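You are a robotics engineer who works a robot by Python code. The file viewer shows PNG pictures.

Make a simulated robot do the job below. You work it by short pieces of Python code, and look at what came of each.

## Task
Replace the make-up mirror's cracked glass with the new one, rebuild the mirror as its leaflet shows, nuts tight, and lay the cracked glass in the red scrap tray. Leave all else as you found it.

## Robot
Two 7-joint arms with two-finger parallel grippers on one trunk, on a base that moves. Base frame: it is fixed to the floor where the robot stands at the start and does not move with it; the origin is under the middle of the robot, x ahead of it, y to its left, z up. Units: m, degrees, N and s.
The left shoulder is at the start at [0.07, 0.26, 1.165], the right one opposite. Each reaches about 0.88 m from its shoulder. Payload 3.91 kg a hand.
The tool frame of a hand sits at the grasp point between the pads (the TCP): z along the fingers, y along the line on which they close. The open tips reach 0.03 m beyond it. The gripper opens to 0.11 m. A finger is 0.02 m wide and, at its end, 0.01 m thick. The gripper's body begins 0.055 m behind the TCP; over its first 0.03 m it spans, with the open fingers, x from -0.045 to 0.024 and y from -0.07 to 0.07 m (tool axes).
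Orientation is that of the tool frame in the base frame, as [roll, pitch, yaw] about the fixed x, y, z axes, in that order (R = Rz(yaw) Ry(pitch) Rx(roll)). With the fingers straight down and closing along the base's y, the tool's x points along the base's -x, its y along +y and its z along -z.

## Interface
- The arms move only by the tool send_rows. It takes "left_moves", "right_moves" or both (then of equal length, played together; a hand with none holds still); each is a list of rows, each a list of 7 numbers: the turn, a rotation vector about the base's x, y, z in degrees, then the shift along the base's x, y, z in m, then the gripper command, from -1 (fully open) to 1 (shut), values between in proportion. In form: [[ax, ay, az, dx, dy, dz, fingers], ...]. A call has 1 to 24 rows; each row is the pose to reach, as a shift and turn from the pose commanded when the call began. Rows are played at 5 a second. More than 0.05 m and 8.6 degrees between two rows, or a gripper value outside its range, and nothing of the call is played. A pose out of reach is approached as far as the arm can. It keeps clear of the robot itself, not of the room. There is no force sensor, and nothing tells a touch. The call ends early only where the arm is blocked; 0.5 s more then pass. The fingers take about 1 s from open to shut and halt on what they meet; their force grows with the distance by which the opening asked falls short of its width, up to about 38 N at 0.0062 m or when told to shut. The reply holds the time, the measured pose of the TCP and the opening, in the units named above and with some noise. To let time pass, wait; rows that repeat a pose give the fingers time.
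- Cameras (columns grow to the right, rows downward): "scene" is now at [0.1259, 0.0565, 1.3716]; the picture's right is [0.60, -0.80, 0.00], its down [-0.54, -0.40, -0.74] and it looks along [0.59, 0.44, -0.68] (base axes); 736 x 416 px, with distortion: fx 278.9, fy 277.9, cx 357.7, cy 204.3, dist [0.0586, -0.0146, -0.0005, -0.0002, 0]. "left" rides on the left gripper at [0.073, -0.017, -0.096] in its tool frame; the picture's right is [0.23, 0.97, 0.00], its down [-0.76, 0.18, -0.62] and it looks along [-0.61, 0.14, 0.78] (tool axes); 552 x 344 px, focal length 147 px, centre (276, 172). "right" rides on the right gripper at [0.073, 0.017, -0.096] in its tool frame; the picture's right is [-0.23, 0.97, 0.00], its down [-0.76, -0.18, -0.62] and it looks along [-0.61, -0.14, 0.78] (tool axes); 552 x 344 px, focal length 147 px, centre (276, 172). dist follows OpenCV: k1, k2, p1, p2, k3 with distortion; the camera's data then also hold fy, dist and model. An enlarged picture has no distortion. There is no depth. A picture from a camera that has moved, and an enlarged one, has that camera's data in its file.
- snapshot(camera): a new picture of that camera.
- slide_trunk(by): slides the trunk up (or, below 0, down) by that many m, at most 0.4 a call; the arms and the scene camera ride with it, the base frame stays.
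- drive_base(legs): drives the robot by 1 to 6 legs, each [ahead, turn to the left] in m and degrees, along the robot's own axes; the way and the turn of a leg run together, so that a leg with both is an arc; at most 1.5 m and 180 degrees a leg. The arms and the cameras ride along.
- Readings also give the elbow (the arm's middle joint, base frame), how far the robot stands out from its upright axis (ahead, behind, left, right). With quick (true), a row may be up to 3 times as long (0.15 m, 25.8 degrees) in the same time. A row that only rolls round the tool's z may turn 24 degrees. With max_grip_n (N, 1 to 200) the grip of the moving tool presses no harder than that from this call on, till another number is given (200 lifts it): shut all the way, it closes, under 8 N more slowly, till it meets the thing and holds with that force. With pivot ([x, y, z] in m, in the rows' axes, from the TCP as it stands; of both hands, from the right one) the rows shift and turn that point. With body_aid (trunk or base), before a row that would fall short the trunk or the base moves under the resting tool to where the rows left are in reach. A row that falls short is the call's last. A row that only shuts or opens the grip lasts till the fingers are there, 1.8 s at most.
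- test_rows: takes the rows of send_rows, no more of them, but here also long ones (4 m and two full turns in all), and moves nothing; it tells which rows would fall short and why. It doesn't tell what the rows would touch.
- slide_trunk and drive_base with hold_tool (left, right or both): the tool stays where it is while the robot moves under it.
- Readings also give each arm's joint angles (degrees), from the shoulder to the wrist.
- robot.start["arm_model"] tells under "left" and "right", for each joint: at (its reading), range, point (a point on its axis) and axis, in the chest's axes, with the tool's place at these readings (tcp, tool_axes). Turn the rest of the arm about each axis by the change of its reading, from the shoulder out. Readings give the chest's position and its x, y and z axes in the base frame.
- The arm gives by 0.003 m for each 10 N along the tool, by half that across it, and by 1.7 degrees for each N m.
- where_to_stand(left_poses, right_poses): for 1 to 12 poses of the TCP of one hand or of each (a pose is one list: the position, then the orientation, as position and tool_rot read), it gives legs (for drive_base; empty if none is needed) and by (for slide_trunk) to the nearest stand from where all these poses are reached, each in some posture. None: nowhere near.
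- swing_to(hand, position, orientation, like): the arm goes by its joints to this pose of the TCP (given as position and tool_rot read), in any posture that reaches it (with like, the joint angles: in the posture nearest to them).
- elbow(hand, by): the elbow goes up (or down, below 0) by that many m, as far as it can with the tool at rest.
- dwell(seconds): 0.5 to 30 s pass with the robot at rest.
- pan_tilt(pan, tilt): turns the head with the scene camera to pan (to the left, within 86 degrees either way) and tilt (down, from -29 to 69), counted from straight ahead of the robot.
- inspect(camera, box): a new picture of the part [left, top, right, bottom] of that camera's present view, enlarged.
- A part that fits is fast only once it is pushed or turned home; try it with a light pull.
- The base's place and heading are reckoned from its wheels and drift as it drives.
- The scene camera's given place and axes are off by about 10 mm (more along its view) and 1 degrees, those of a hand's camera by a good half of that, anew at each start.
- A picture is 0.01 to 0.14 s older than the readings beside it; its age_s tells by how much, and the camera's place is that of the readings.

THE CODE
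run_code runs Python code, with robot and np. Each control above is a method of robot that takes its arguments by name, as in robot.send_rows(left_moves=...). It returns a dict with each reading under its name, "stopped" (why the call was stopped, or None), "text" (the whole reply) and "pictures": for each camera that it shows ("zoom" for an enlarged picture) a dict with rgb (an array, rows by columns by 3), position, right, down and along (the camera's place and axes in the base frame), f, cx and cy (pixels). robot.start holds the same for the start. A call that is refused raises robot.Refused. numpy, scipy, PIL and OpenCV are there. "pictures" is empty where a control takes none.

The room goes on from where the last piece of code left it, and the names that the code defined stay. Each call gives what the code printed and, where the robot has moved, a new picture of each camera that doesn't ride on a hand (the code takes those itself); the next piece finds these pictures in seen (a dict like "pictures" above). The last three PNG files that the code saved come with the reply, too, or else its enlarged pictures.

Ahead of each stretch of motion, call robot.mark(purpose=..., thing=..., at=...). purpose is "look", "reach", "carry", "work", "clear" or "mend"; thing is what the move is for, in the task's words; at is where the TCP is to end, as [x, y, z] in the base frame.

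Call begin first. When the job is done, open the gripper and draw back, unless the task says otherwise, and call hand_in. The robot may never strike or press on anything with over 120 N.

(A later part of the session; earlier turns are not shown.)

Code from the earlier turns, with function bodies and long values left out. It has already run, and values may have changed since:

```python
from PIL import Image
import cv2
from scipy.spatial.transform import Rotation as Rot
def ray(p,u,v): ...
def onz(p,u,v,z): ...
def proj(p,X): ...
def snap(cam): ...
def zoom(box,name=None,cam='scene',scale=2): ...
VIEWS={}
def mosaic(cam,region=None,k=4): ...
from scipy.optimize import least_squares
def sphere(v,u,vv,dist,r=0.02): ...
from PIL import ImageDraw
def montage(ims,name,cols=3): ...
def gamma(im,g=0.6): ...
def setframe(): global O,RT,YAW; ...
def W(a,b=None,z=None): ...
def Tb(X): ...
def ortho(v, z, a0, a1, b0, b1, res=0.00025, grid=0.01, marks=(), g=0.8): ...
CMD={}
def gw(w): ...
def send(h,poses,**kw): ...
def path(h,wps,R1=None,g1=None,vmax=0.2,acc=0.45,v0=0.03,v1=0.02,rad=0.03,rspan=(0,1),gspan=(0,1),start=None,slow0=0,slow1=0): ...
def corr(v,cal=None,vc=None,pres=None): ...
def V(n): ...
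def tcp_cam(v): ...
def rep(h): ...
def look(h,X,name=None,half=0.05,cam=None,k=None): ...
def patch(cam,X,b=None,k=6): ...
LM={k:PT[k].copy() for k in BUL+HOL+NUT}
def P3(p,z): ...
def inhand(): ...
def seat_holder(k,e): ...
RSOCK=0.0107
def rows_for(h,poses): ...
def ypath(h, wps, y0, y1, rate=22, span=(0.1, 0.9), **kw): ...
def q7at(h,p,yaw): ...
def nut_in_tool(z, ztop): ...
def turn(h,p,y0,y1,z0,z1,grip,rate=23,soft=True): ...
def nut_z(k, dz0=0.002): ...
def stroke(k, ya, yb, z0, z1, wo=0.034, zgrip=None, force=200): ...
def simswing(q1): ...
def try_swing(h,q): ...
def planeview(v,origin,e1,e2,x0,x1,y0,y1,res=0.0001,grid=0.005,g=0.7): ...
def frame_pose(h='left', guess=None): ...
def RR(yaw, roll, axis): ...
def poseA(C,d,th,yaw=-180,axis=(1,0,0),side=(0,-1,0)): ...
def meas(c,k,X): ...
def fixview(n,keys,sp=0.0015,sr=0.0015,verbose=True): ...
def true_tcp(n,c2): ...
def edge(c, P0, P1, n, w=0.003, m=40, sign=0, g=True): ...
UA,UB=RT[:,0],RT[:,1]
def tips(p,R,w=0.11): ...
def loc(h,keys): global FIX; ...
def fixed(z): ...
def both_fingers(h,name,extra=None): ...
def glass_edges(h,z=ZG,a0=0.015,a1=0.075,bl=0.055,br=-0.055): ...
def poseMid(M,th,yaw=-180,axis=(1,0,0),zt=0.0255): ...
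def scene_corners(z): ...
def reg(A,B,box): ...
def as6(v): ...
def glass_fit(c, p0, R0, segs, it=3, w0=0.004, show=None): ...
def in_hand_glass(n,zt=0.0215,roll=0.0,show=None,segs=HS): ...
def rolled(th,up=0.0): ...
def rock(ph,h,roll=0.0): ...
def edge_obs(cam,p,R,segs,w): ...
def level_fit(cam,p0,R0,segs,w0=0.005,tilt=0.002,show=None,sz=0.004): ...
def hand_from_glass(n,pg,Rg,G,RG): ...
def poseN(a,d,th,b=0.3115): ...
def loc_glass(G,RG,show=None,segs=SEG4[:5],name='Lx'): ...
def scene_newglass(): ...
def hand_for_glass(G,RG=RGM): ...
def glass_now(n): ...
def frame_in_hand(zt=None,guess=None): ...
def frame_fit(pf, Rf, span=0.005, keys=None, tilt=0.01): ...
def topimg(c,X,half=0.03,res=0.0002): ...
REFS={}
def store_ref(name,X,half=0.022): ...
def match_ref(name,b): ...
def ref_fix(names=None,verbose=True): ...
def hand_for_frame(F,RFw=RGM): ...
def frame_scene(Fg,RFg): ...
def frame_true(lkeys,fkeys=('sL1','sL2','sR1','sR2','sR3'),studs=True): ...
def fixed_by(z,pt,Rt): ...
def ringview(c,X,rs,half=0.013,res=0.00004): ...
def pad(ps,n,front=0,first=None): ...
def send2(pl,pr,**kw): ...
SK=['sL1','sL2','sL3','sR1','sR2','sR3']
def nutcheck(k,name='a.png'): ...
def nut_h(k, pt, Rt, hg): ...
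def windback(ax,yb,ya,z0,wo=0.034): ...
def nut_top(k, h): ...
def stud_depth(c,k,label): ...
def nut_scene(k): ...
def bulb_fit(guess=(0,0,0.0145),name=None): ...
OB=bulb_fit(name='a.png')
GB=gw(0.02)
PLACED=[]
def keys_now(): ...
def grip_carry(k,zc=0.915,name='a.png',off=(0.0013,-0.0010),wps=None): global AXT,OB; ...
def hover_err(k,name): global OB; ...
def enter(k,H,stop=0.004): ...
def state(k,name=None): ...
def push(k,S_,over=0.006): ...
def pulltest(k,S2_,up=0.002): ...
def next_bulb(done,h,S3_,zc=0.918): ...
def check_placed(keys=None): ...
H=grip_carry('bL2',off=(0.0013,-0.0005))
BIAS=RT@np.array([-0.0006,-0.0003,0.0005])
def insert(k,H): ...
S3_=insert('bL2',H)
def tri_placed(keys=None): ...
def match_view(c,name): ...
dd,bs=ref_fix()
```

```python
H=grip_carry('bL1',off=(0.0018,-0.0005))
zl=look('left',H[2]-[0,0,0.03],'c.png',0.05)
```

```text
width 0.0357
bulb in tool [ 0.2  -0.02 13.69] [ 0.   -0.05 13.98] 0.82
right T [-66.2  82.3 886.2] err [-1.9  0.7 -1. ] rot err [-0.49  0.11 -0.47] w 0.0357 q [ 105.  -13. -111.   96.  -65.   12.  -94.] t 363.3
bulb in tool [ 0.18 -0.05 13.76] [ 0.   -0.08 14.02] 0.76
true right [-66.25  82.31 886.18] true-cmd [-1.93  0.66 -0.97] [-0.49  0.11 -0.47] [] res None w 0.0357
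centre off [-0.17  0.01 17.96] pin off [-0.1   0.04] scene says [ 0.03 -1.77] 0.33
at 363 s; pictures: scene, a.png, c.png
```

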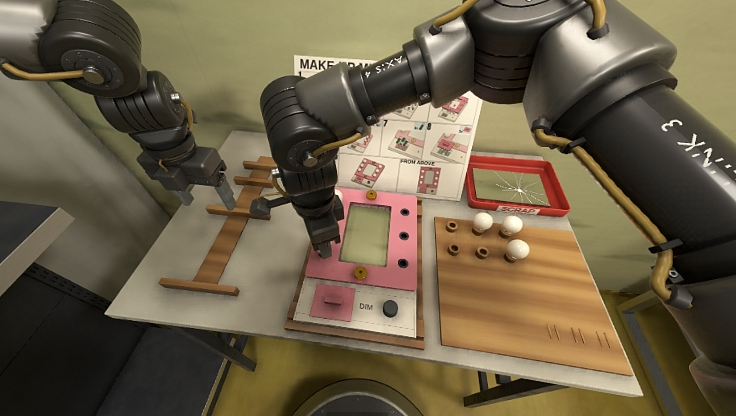

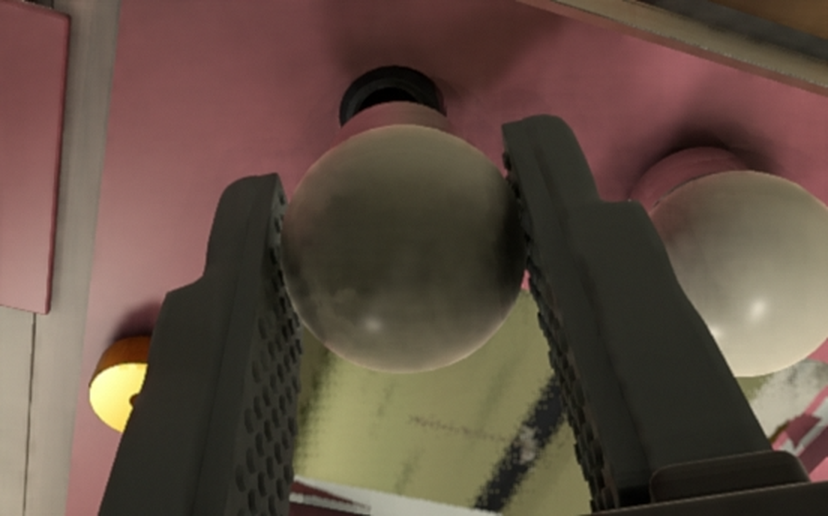

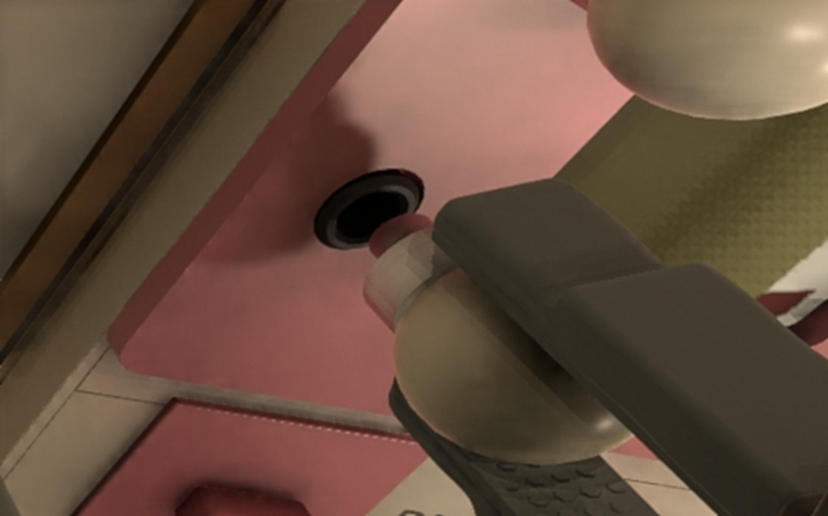

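```python
def loc2(h,keys,qs=1.5,qb=0.45,verbose=True):
    b=snap(h); ob=[]
    for k in keys:
        z=patch(h,LM[k],b,k=4 if k[0]=='b' else 6)
        if z is None: continue
        c=corr(z); uv,a,q,ok=meas(c,k,LM[k])
        good=(q>qb and abs(a-0.0191)<0.0005) if k[0]=='b' else q>(qs if k[0]=='s' and k[1:]==TARGET else 2.8)
        if verbose: print('   ',k,((onz(c,*uv,LM[k][2])-LM[k])@RT*1000).round(1)[:2],round(a,4),round(q,2),good)
        if good: ob.append((c,LM[k],uv,k))
    p,R=tcp_cam(b)
    def f(x):
        Q=Rot.from_rotvec(x[3:]).as_matrix()
        return np.concatenate([x[:3]/0.0015,x[3:]/0.0015]+[(proj(c,Q.T@(X-p-x[:3])+p)[0]-uv)/(0.8 if k[0]!='b' else 1.2) for c,X,uv,k in ob])
    s=least_squares(f,np.zeros(6),x_scale=0.001,loss='soft_l1'); x=s.x
    pt=p+x[:3]; Rt=Rot.from_rotvec(x[3:])*Rot.from_matrix(R)
    print('true',h,(Tb(pt)*1000).round(2),'true-cmd',((pt-CMD[h][0])@RT*1000).round(2),[o[3] for o in ob],'res',np.abs(s.fun[6:]).max().round(1) if ob else None)
    return pt,Rt
TARGET='L1'
pt,Rt=loc2('right',keys_now())
Xc=pt+Rt.apply(OB); Xp=Xc+Rt.apply(AXT)*0.040; print(((Xc-LM['bL1'])@RT*1000).round(2),((Xp-LM['bL1'])@RT*1000).round(2))
c=fixed_by(patch('right',LM['sL1']),pt,Rt); i1=ringview(c,LM['sL1'],[RSOCK],half=0.014,res=0.00005)
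def overlay(c,Xc,ax,k):
    im=gamma(Image.fromarray(c['rgb']),0.6).resize((1104,688),Image.LANCZOS); dr=ImageDraw.Draw(im); th=np.radians(np.arange(0,360,10))
    ring=lambda X,r:X+r*np.stack([np.cos(th),np.sin(th),0*th],1)
    for X,r,col in((LM['s'+k[1:]],RSOCK,'cyan'),(Xc+ax*0.0265,0.012,'yellow'),(Xc+ax*0.0375,0.006,'lime')):
        for u,v in proj(c,ring(X,r))*2: dr.ellipse([u-1.5,v-1.5,u+1.5,v+1.5],fill=col)
    return im
pl_,Rl_=loc('left',['sL1','sR1','sR2','sR3','nutN'])
c=fixed_by(patch('left',LM['sL1']+[0,0,0.01]),pl_,Rl_); overlay(c,Xc,Rt.apply(AXT),'bL1').save('b.png'); i1.save('a.png')
```

```text
sL1 [-0.6  1.6] 0.0107 2.51 True
    sR1 [ 1.  -3.9] 0.0107 0.76 False
    sR2 [-1.8  3.3] 0.0107 0.1 False
    sR3 [-1.5  3.6] 0.0107 0.12 False
    bL3 [-1.1  0.3] 0.0192 0.81 True
    bL2 [-1.1  0.4] 0.0192 0.69 True
    nutN [-1.4  0.8] 0.0034 1.74 False
    nutF [ 0.4 -2.5] 0.0034 0.13 False
true right [-65.81  81.5  887.3 ] true-cmd [-1.49 -0.15  0.15] ['sL1', 'bL3', 'bL2'] res 2.1
[ 0.26 -0.8  19.08] [  0.31  -0.79 -20.92]
true left [-30.9  308.42 940.56] true-cmd [-0.9  -1.58  0.56] [ 0.   -0.06 -0.1 ] ['sL1', 'sR1', 'sR2', 'sR3'] res 1.5 w 0.0765
at 363 s; pictures: b.png, a.png
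```

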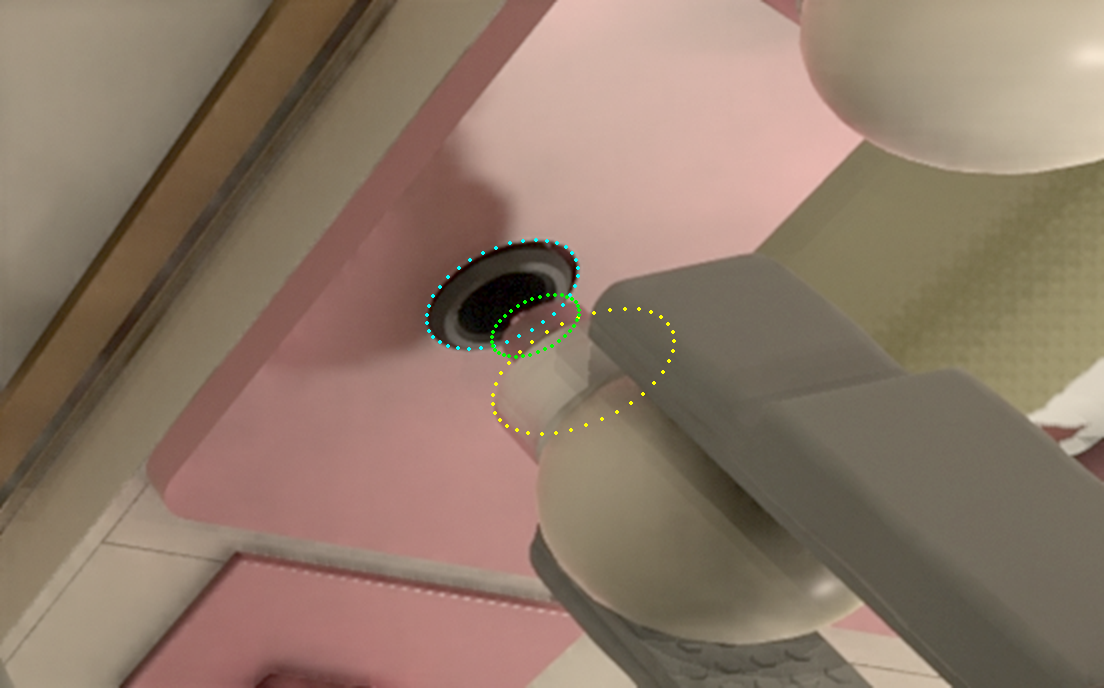

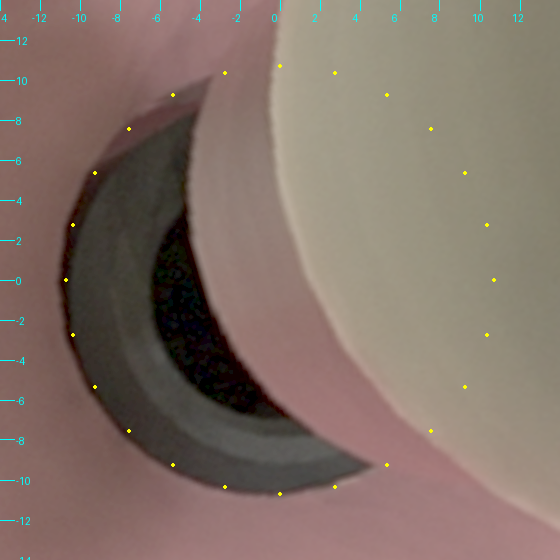

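```python
def state(k,name=None):
    global TARGET; TARGET=None
    ob=bulb_fit(name=name); pt,Rt=loc2('right',[x for x in keys_now() if x[1:]!=k[1:]],verbose=False); Xc=pt+Rt.apply(ob)
    print('bulb off seat',((Xc-LM[k])@RT*1000).round(2)); return pt,Rt,Xc,ob
def hover_err(k,name):
    global OB,TARGET; TARGET=k[1:]
    OB=bulb_fit(name=name); pt,Rt=loc2('right',keys_now())
    Xc=pt+Rt.apply(OB); Xp=Xc+Rt.apply(AXT)*0.040
    print('centre off',((Xc-LM[k])@RT*1000).round(2),'pin off',((Xp-LM[k])@RT*1000).round(2)[:2])
    return pt,Rt,Xc,Xp,None,None
BIAS=RT@np.array([0.0001,-0.0002,0.0])
H=(pt,Rt,Xc,Xp,None,None)
S3_=insert('bL1',H)
zl=look('left',LM['bL1']-[0,0,0.02],'c.png',0.05)
```

```text
bulb in tool [ 0.23 -0.01 13.62] [ 0.   -0.04 13.96] 0.85
true right [-65.48  81.97 869.72] true-cmd [-0.97 -0.21 -1.34] ['bL3', 'bL2'] res 0.2
bulb off seat [ 0.6  -0.27  1.65]
bulb in tool [ 0.2  -0.02 13.64] [ 0.   -0.05 13.93] 0.86
true right [-66.37  82.53 868.52] true-cmd [-1.61  0.32  5.1 ] ['bL2'] res 0.1
bulb off seat [-0.34  0.23  0.42]
bulb in tool [ 0.24  0.   13.57] [ 0.   -0.03 13.92] 0.88
true right [-66.32  82.65 868.6 ] true-cmd [-1.56  0.43 -3.36] ['bL2'] res 0.2
bulb off seat [-0.3   0.39  0.58]
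rise under the pull 0.15
at 366 s; pictures: scene, c.png
```

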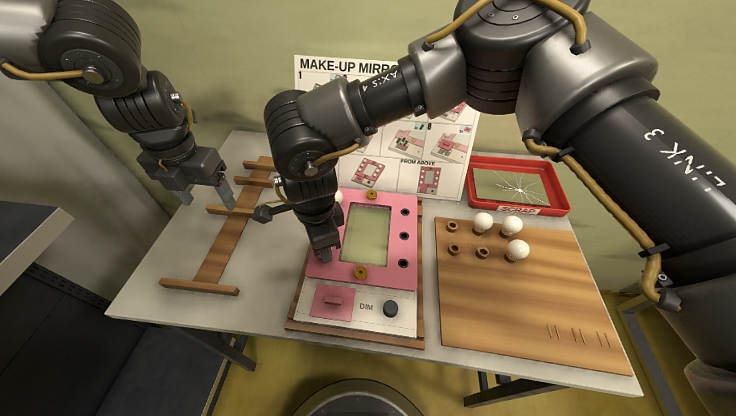

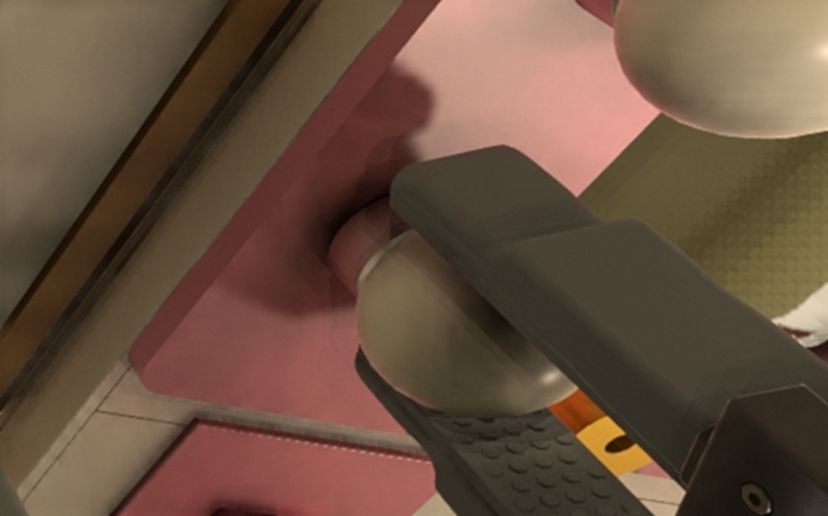

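```python
next_bulb('bL1','11',S3_); check_placed()
H=grip_carry('bR3',zc=0.91,off=(0.0015,-0.0005))
zl=look('left',H[2]-[0,0,0.03],'c.png',0.05)
```

```text
right T [  49.5 -248.9  859.4] err [-1.7 -0.1 -0.8] rot err [-0.55 -0.14 -0.23] w 0.0499 q [ 106.   34. -125.  111.  -62.    3. -129.] t 369.2
bulb in tool [ 0.31  1.84 12.94] [ 0.    1.8  13.39] 0.92
placed bL3 [ 0.39 -0.2 ] 0.78
placed bL2 [ 0.36 -0.12] 0.88
placed bL1 [ 0.41 -0.12] 0.94
width 0.0358
bulb in tool [-0.05 -0.03 13.3 ] [ 0.   -0.03 13.22] 0.81
right T [ 65.5 -82.5 886.8] err [-2.4  0.3 -0.1] rot err [-0.67 -0.12 -0.28] w 0.0358 q [ 105.   11. -118.   96.  -64.   12. -118.] t 373.1
bulb in tool [-0.28 -0.08 13.88] [ 0.   -0.04 13.46] 0.83
    sR1 [0.4 0.1] 0.0107 4.99 True
    sR2 [0.4 0.1] 0.0107 5.02 True
    sR3 [0.7 0.3] 0.0107 2.51 True
    nutF [-0.1  0.2] 0.0034 4.48 True
true right [ 65.21 -82.72 886.99] true-cmd [-2.67  0.09  0.13] ['sR1', 'sR2', 'sR3', 'nutF'] res 3.4
centre off [-1.07 -0.79 18.56] pin off [-1.01 -0.79]
at 373 s; pictures: scene, a.png, c.png
```

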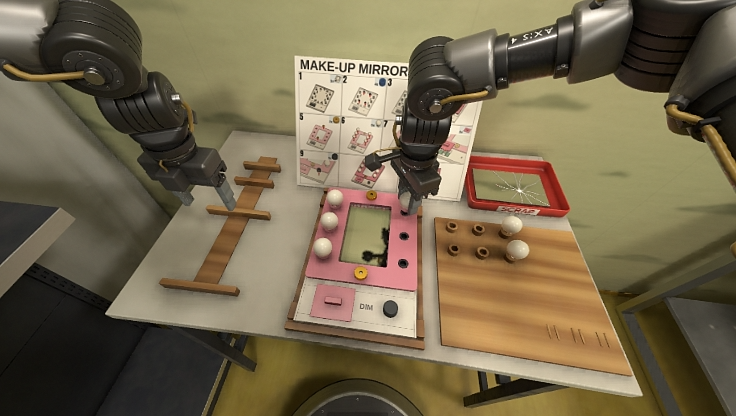

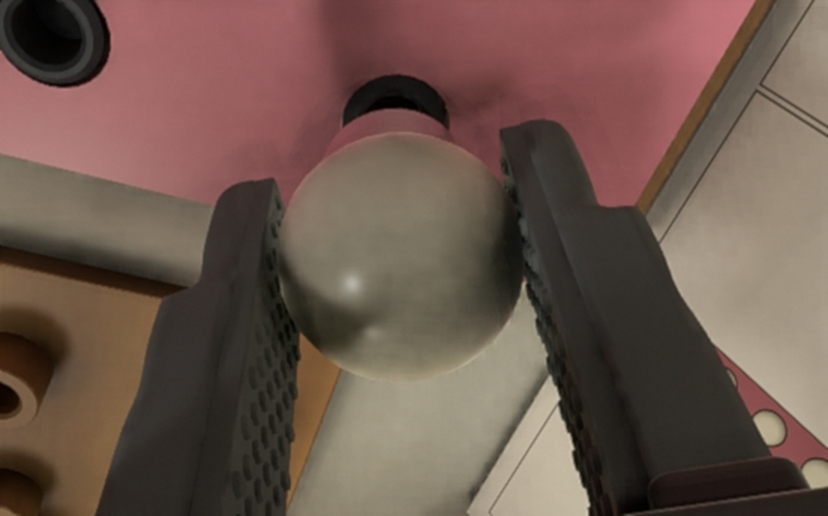

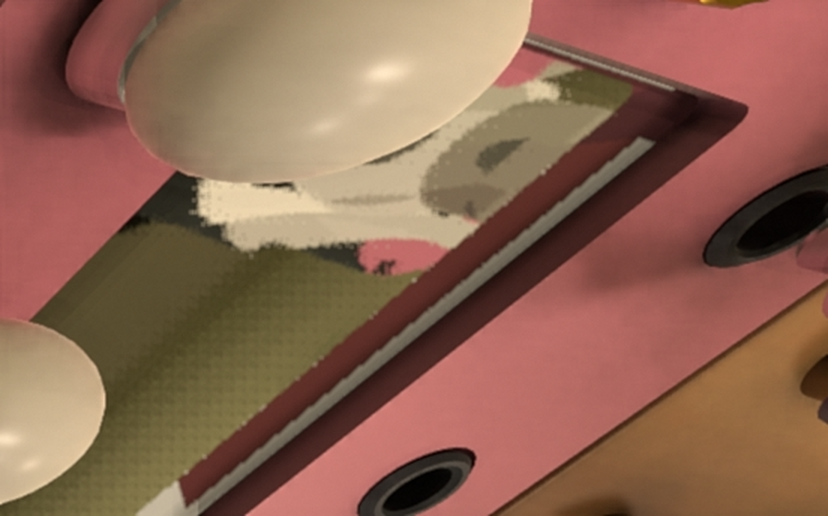

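```python
S3_=insert('bR3',H)
assert S3_[2][2]-LM['bR3'][2]<0.0016
next_bulb('bR3','02',S3_); check_placed()
H=grip_carry('bR2',zc=0.91,off=(0.002,-0.0002))
zl=look('left',H[2]-[0,0,0.03],'c.png',0.05)
```

```text
bulb in tool [-0.15 -0.1  13.58] [ 0.   -0.08 13.36] 0.81
true right [ 66.56 -82.05 872.4 ] true-cmd [-2.32  0.22  1.09] ['sR1', 'sR2', 'nutF'] res 0.4
bulb off seat [ 0.16 -0.    4.26]
bulb in tool [-0.22 -0.13 13.66] [ 0.   -0.1  13.34] 0.85
true right [ 66.14 -82.34 868.95] true-cmd [-2.71  0.04  7.91] ['sR1', 'sR2', 'nutF'] res 0.6
bulb off seat [-0.16 -0.32  0.73]
bulb in tool [-0.14 -0.09 13.51] [ 0.   -0.07 13.31] 0.89
true right [ 65.92 -82.29 869.06] true-cmd [-2.93  0.08 -0.89] ['sR1', 'sR2', 'nutF'] res 0.6
bulb off seat [-0.39 -0.18  0.99]
rise under the pull 0.26
right T [ -12.2 -306.2  861.4] err [-1.8  0.3  1.1] rot err [-0.44 -0.03 -0.31] w 0.0498 q [ 106.   46. -124.  125.  -66.   -3. -128.] t 378.8
bulb in tool [-0.45  0.73 14.36] [ 0.    0.78 13.7 ] 0.97
placed bL3 [ 0.27 -0.13] 0.76
placed bL2 [ 0.28 -0.12] 0.83
placed bL1 [ 0.33 -0.11] 0.92
placed bR3 [ 0.12 -0.14] 0.93
width 0.0359
bulb in tool [-0.59  0.03 13.65] [ 0.    0.11 12.79] 0.81
right T [  0.1 -82.7 888.5] err [-1.7 -0.6  1.3] rot err [-0.46 -0.04 -0.27] w 0.0359 q [ 104.   12. -114.  110.  -66.    6. -106.] t 382.7
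bulb in tool [-0.61  0.05 13.63] [ 0.    0.13 12.74] 0.88
    sR1 [0.7 0.7] 0.0107 4.92 True
    sR2 [0.2 0.6] 0.0107 2.88 True
    bR3 [-0.1  0.2] 0.0191 0.67 True
    nutF [-0.2  0.1] 0.0034 4.61 True
true right [ -0.21 -82.93 889.27] true-cmd [-2.   -0.88  2.07] ['sR1', 'sR2', 'bR3', 'nutF'] res 1.1
centre off [ 0.03 -1.2  21.1 ] pin off [ 0.04 -1.23]
at 383 s; pictures: scene, a.png, c.png
```

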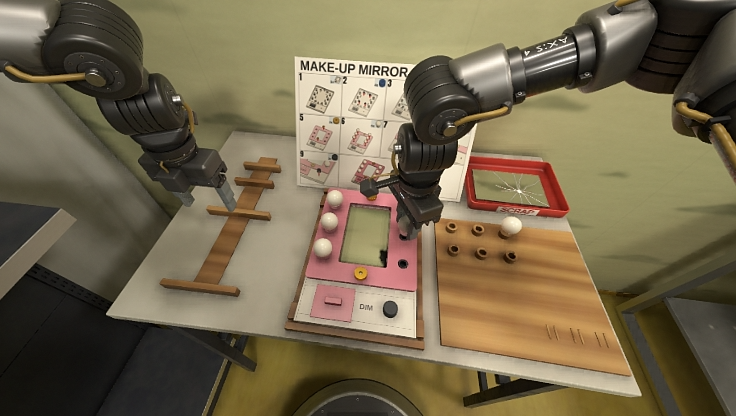

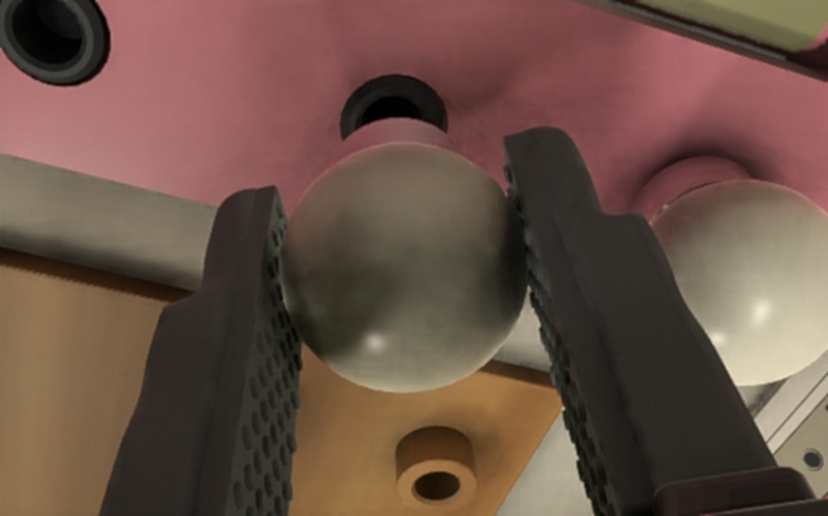

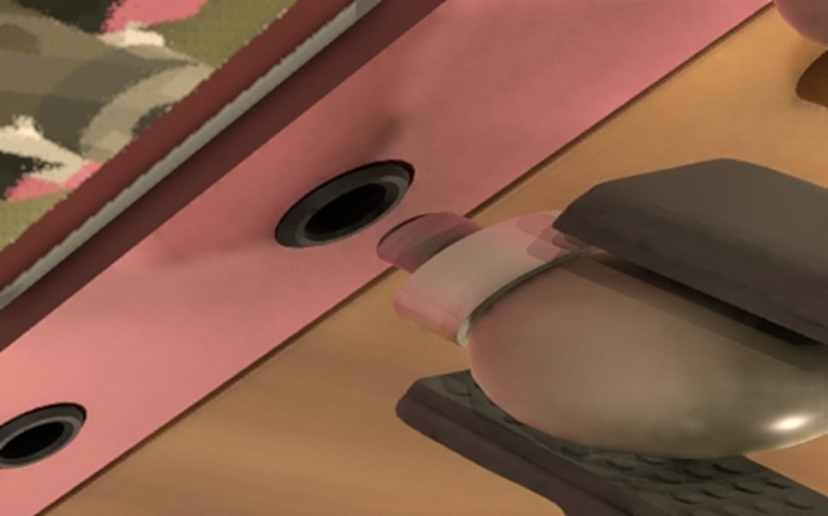

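```python
S3_=insert('bR2',H)
assert S3_[2][2]-LM['bR2'][2]<0.0016
next_bulb('bR2','12',S3_); check_placed()
H=grip_carry('bR1',zc=0.91,off=(0.002,0.0))
zl=look('left',H[2]-[0,0,0.03],'c.png',0.05)
```

```text
bulb in tool [-0.62 -0.14 13.76] [ 0.   -0.06 12.86] 0.86
true right [ -0.65 -81.13 869.7 ] true-cmd [-2.49 -0.    0.6 ] ['sR1', 'bR3', 'nutF'] res 1.6
bulb off seat [-0.59  0.45  1.4 ]
bulb in tool [-0.7  -0.14 13.91] [ 0.   -0.05 12.9 ] 0.93
true right [ -0.93 -81.67 869.2 ] true-cmd [-3.12 -0.21  7.51] ['sR1', 'bR3', 'nutF'] res 1.5
bulb off seat [-0.82 -0.12  0.76]
bulb in tool [-0.63 -0.13 13.78] [ 0.   -0.05 12.86] 0.86
true right [ -0.87 -81.65 869.22] true-cmd [-3.06 -0.19 -1.48] ['sR1', 'bR3', 'nutF'] res 1.4
bulb off seat [-0.81 -0.03  0.9 ]
rise under the pull 0.15
right T [  49.5 -307.2  858.8] err [-1.3  0.3 -1.4] rot err [-0.56  0.22 -0.29] w 0.0499 q [ 106.   43. -124.  110.  -65.    3. -138.] t 388.4
bulb in tool [ 0.65  0.07 12.56] [ 0.   -0.01 13.51] 0.92
placed bL3 [ 0.3  -0.15] 0.81
placed bL2 [ 0.26 -0.04] 0.82
placed bL1 [ 0.35 -0.08] 0.96
placed bR3 [ 0.22 -0.1 ] 0.93
placed bR2 [ 0.21 -0.1 ] 0.97
width 0.0351
bulb in tool [ 0.64 -0.07 13.31] [ 0.   -0.16 14.24] 0.78
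right T [-63.8 -83.  887.5] err [-0.  -0.1  0.7] rot err [-0.54  0.15 -0.22] w 0.0351 q [ 104.   11. -112.  123.  -67.    2.  -92.] t 392.0
bulb in tool [ 0.7  -0.03 13.17] [ 0.   -0.13 14.2 ] 0.83
    sR1 [1.3 0.5] 0.0107 2.74 True
    bR3 [ 1.8 -0. ] 0.0191 0.81 True
    bR2 [1.5 0. ] 0.0191 0.71 True
    nutN [0.9 0.3] 0.0034 5.01 True
    nutF [1.7 0.5] 0.0034 4.97 True
true right [-64.77 -83.28 887.16] true-cmd [-0.98 -0.4   0.3 ] ['sR1', 'bR3', 'bR2', 'nutN', 'nutF'] res 2.3
centre off [ 0.98 -0.46 19.44] pin off [ 0.97 -0.42]
at 392 s; pictures: scene, a.png, c.png
```

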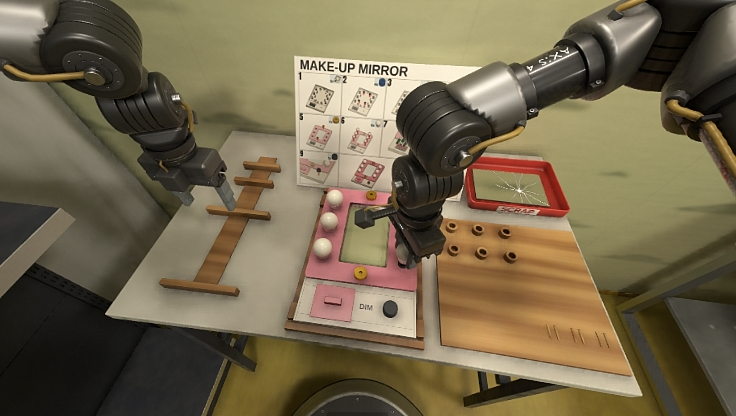

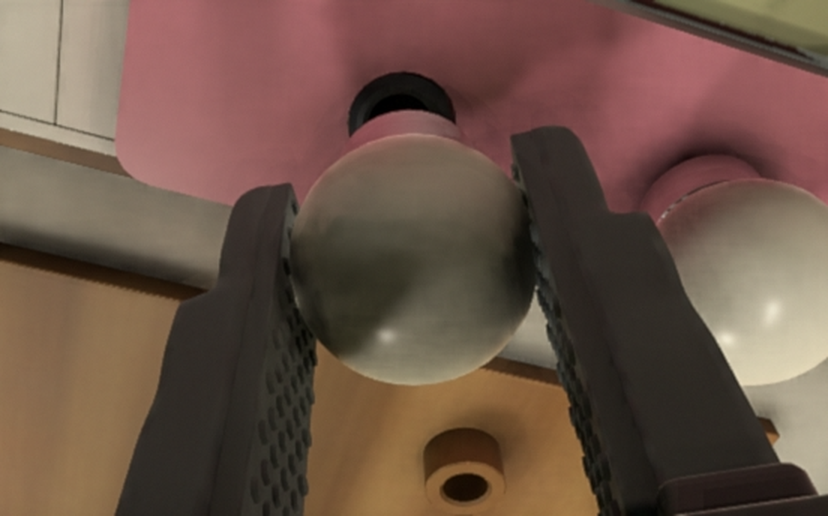

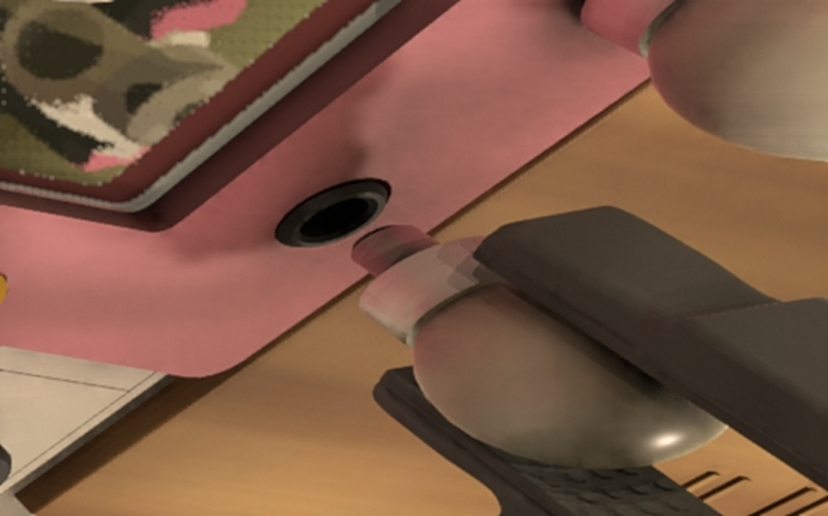

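```python
S3_=insert('bR1',H)
assert S3_[2][2]-LM['bR1'][2]<0.0016
pt=S3_[0]; p,R=CMD['right']; p=P3(p,pt[2]); PLACED.append('bR1')
PARKR=W(-0.06,-0.30,0.98)
robot.mark(purpose='clear',thing='bulb',at=PARKR.tolist())
send('right',[(p,R,gw(0.05))])
ps=path('right',[P3(p,0.935),PARKR],g1=-1,gspan=(0.3,0.7),rad=0.025,vmax=0.2,v0=0.05,v1=0.02)
pl=[(CMD['left'][0],CMD['left'][1],-1)]
send2(pl,ps,max_grip_n=200); rep('right'); rep('left')
check_placed()
dd,bs=ref_fix()
for k in ['nutN','nutF']:
    c=corr(patch('scene',LM[k],bs)); c['position']=c['position']+dd
    uv,a,q,ok=meas(c,k,LM[k]); print('now',k,((onz(c,*uv,LM[k][2])-LM[k])@RT*1000).round(2)[:2],round(q,2))
z=look('left',W(-0.04,0,0.83),'a.png',0.17,cam='scene')
z=zoom([290,50,500,205],'b.png',scale=2)
z=zoom([440,140,600,230],'c.png',scale=1.5)
```

```text
bulb in tool [ 0.72 -0.1  13.14] [ 0.  -0.2 14.2] 0.85
true right [-65.48 -82.86 870.88] true-cmd [-0.9  -0.18  0.46] ['bR3', 'bR2', 'nutN', 'nutF'] res 0.6
bulb off seat [ 0.2  -0.04  3.19]
bulb in tool [ 0.65 -0.1  13.21] [ 0.   -0.19 14.17] 0.81
true right [-65.9  -82.75 867.77] true-cmd [-1.27  0.    6.53] ['bR3', 'bR2', 'nutN', 'nutF'] res 0.8
bulb off seat [-0.16 -0.03  0.01]
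bulb in tool [ 0.68 -0.11 13.12] [ 0.   -0.21 14.13] 0.81
true right [-65.87 -82.72 867.89] true-cmd [-1.25  0.03 -1.53] ['bR2', 'nutN', 'nutF'] res 0.7
bulb off seat [-0.17  0.03  0.22]
rise under the pull 0.21
right T [ -62.3 -299.8  979. ] err [-2.3  0.2 -1. ] rot err [-0.27 -0.13 -0.21] w 0.11 q [ 125.   48. -119.  140.  -72.   13. -114.] t 397.5
left T [-31.6 308.9 939.6] err [-1.6 -1.1 -0.4] rot err [-0.04 -0.03  0.03] w 0.1102 q [ 113.   40. -118.  114.  -71.   11.  -26.] t 397.5
placed bL3 [ 0.32 -0.15] 0.81
placed bL2 [ 0.19 -0.13] 0.88
placed bL1 [ 0.3  -0.13] 0.94
placed bR3 [ 0.15 -0.15] 0.92
placed bR2 [ 0.18 -0.14] 0.99
placed bR1 [ 0.22 -0.12] 1.0
  ref cover [-0.47 -0.4 ] 0.97
  ref dim [-0.46 -0.37] 0.99
  ref knob [-0.35 -0.45] 0.99
  ref rimL [-0.55 -0.35] 0.96
  ref rimR [-0.42 -0.42] 0.97
now nutN [ 0.06 -0.2 ] 4.58
now nutF [ 0.15 -0.22] 4.89
at 398 s; pictures: scene, a.png, b.png, c.png
```

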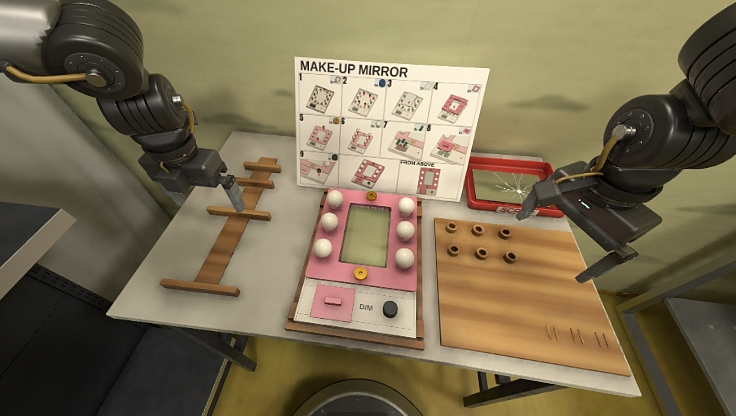

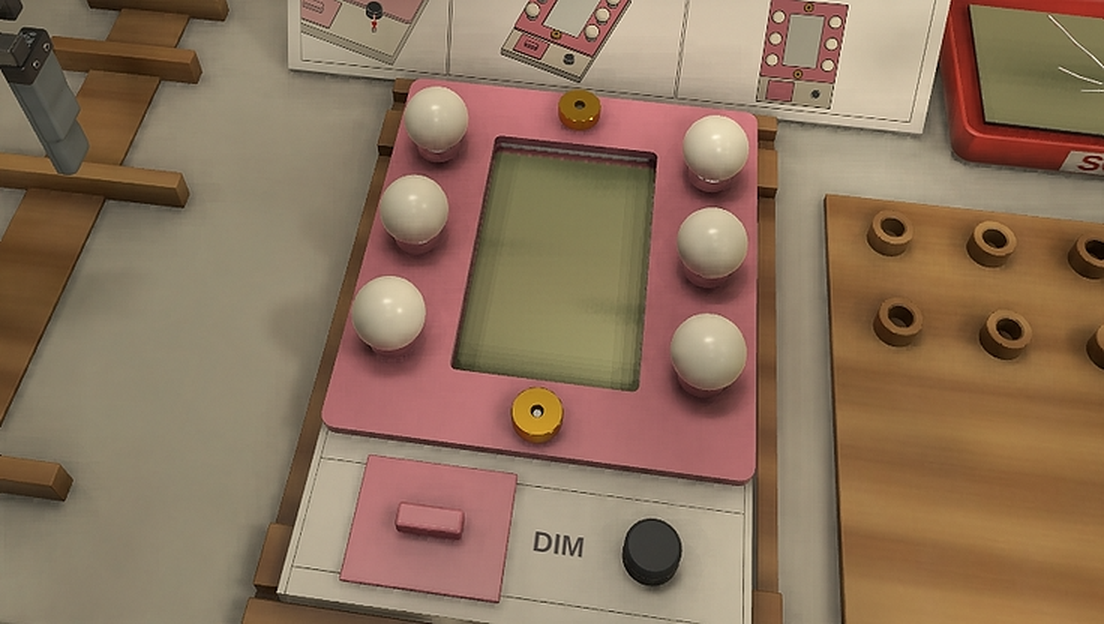

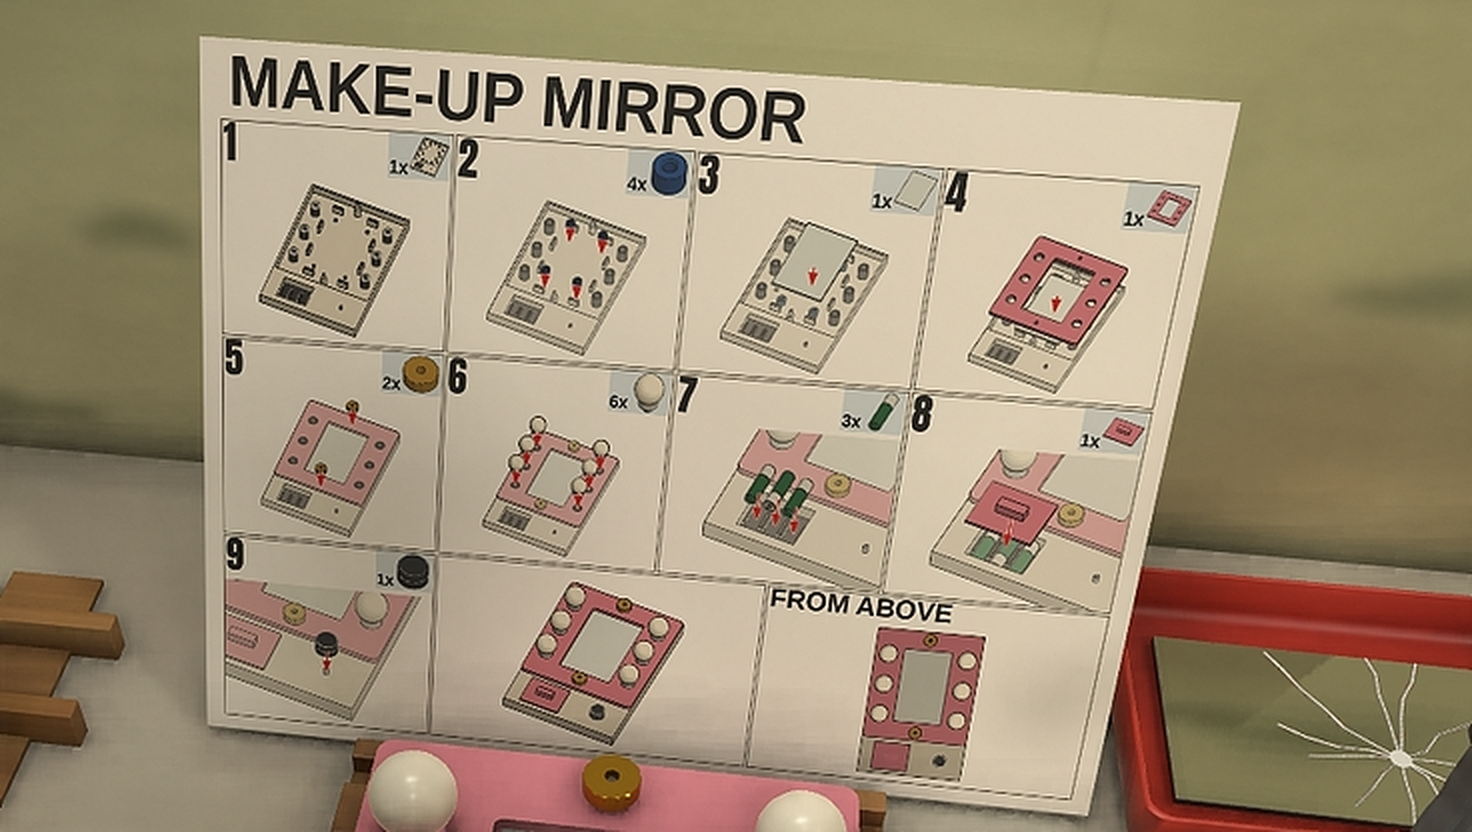

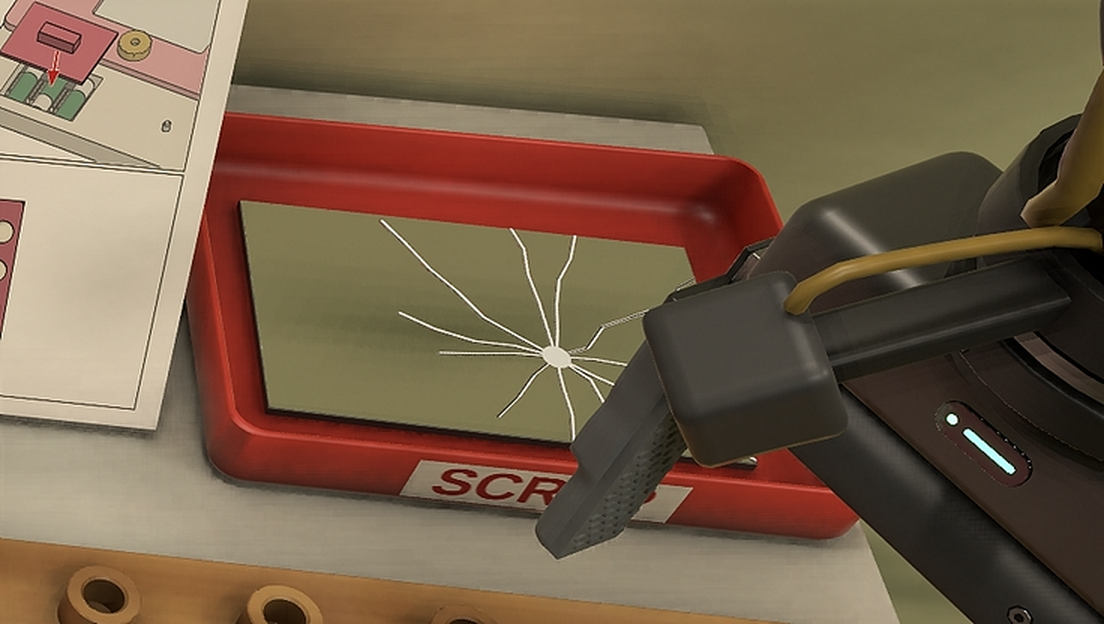

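```python
VIEWS['Rend']=mosaic('right'); im=gamma(Image.fromarray(VIEWS['Rend']['rgb'])); im.thumbnail((1400,1400)); im.save('a.png')
VIEWS['Send']=mosaic('scene',[100,40,660,400],k=3)
i1=ortho(V('S3'),0.81,-0.26,0.36,-0.48,0.45,res=0.0008,grid=0.05); i2=ortho(V('Send'),0.81,-0.26,0.36,-0.48,0.45,res=0.0008,grid=0.05)
montage([i1,i2],'b.png',1)
```

```text
at 398 s; pictures: a.png, b.png
```

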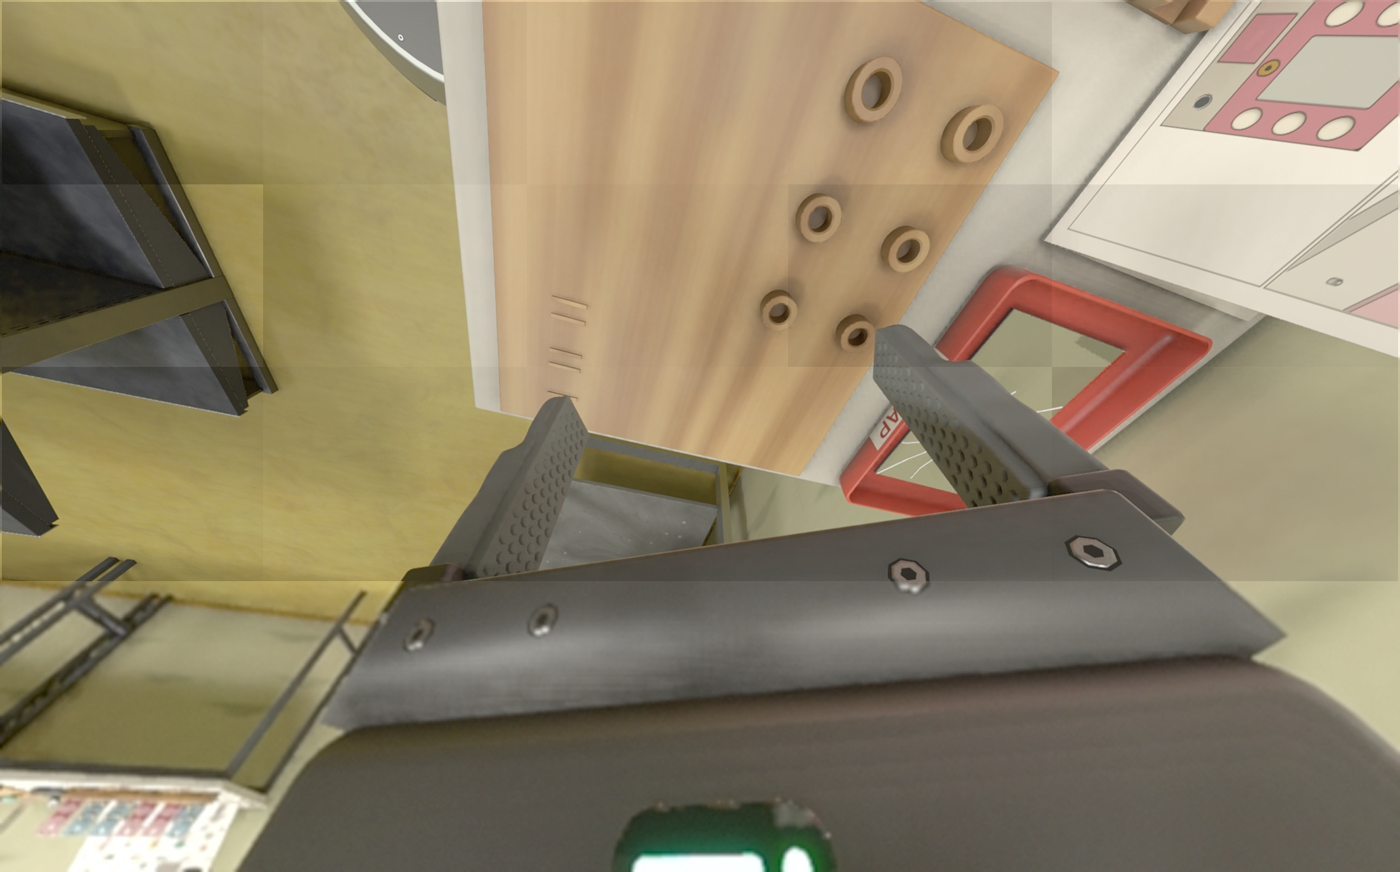

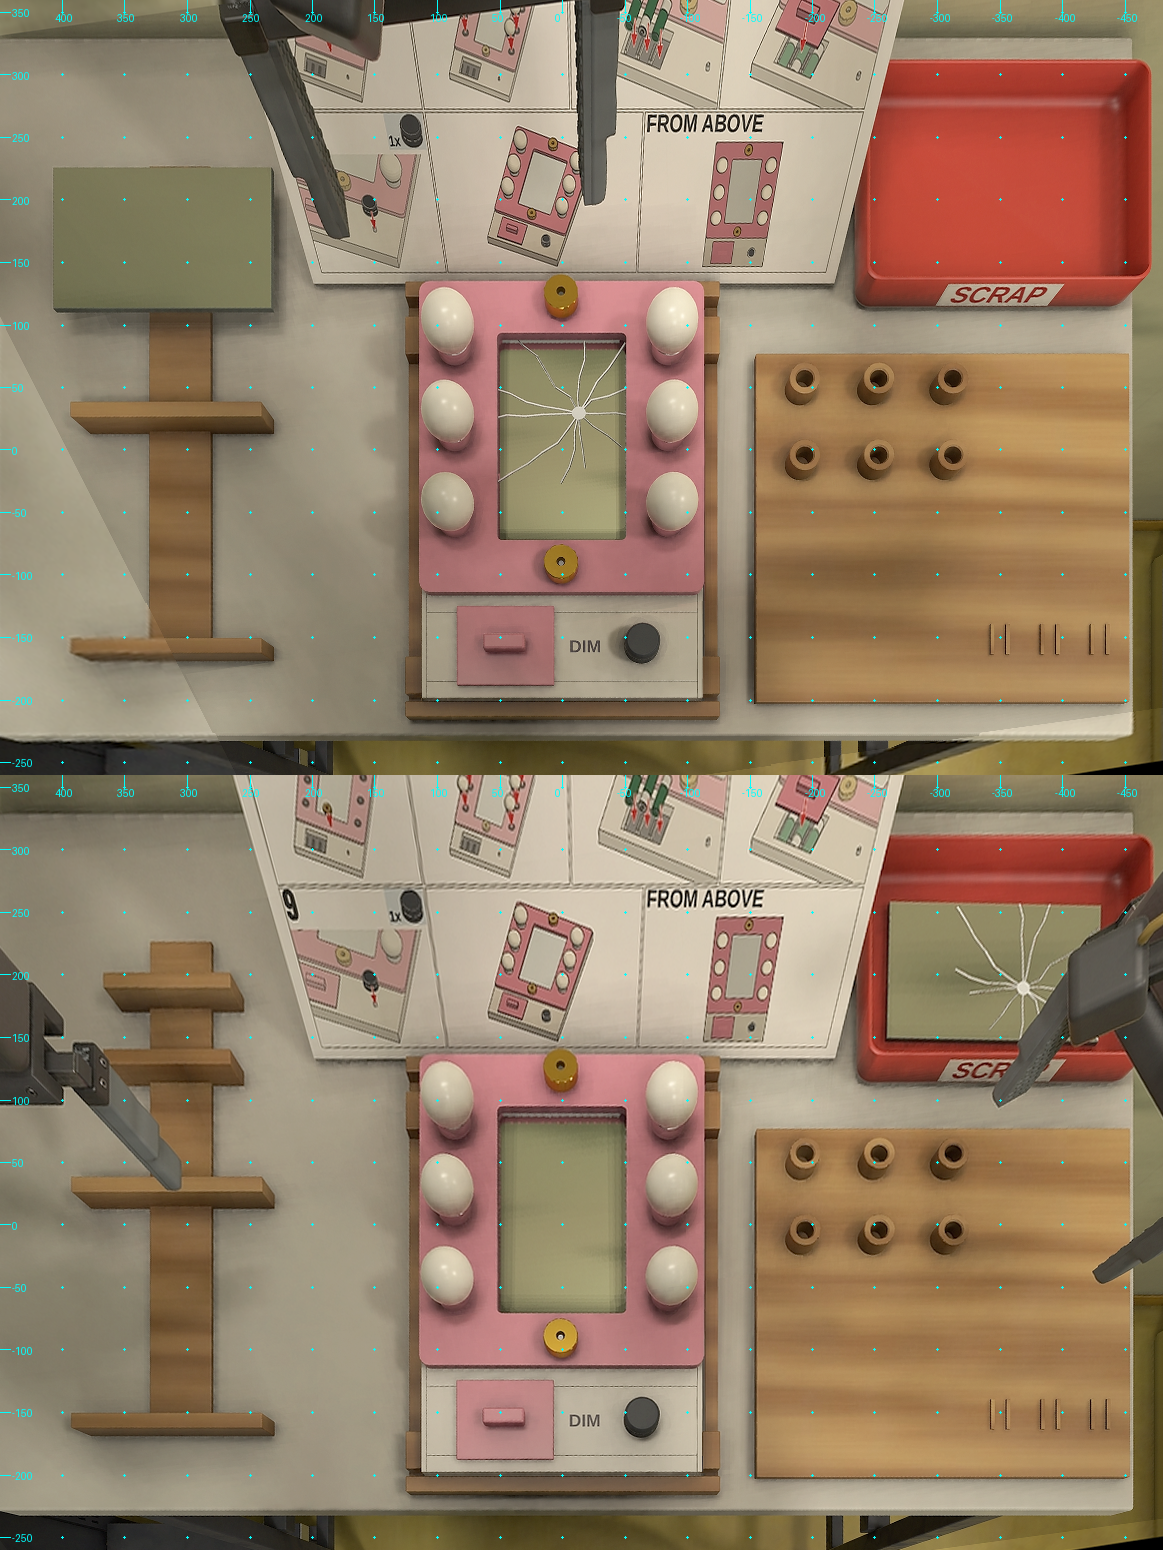

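Request:
hand_in()

```text
Handed in.
```

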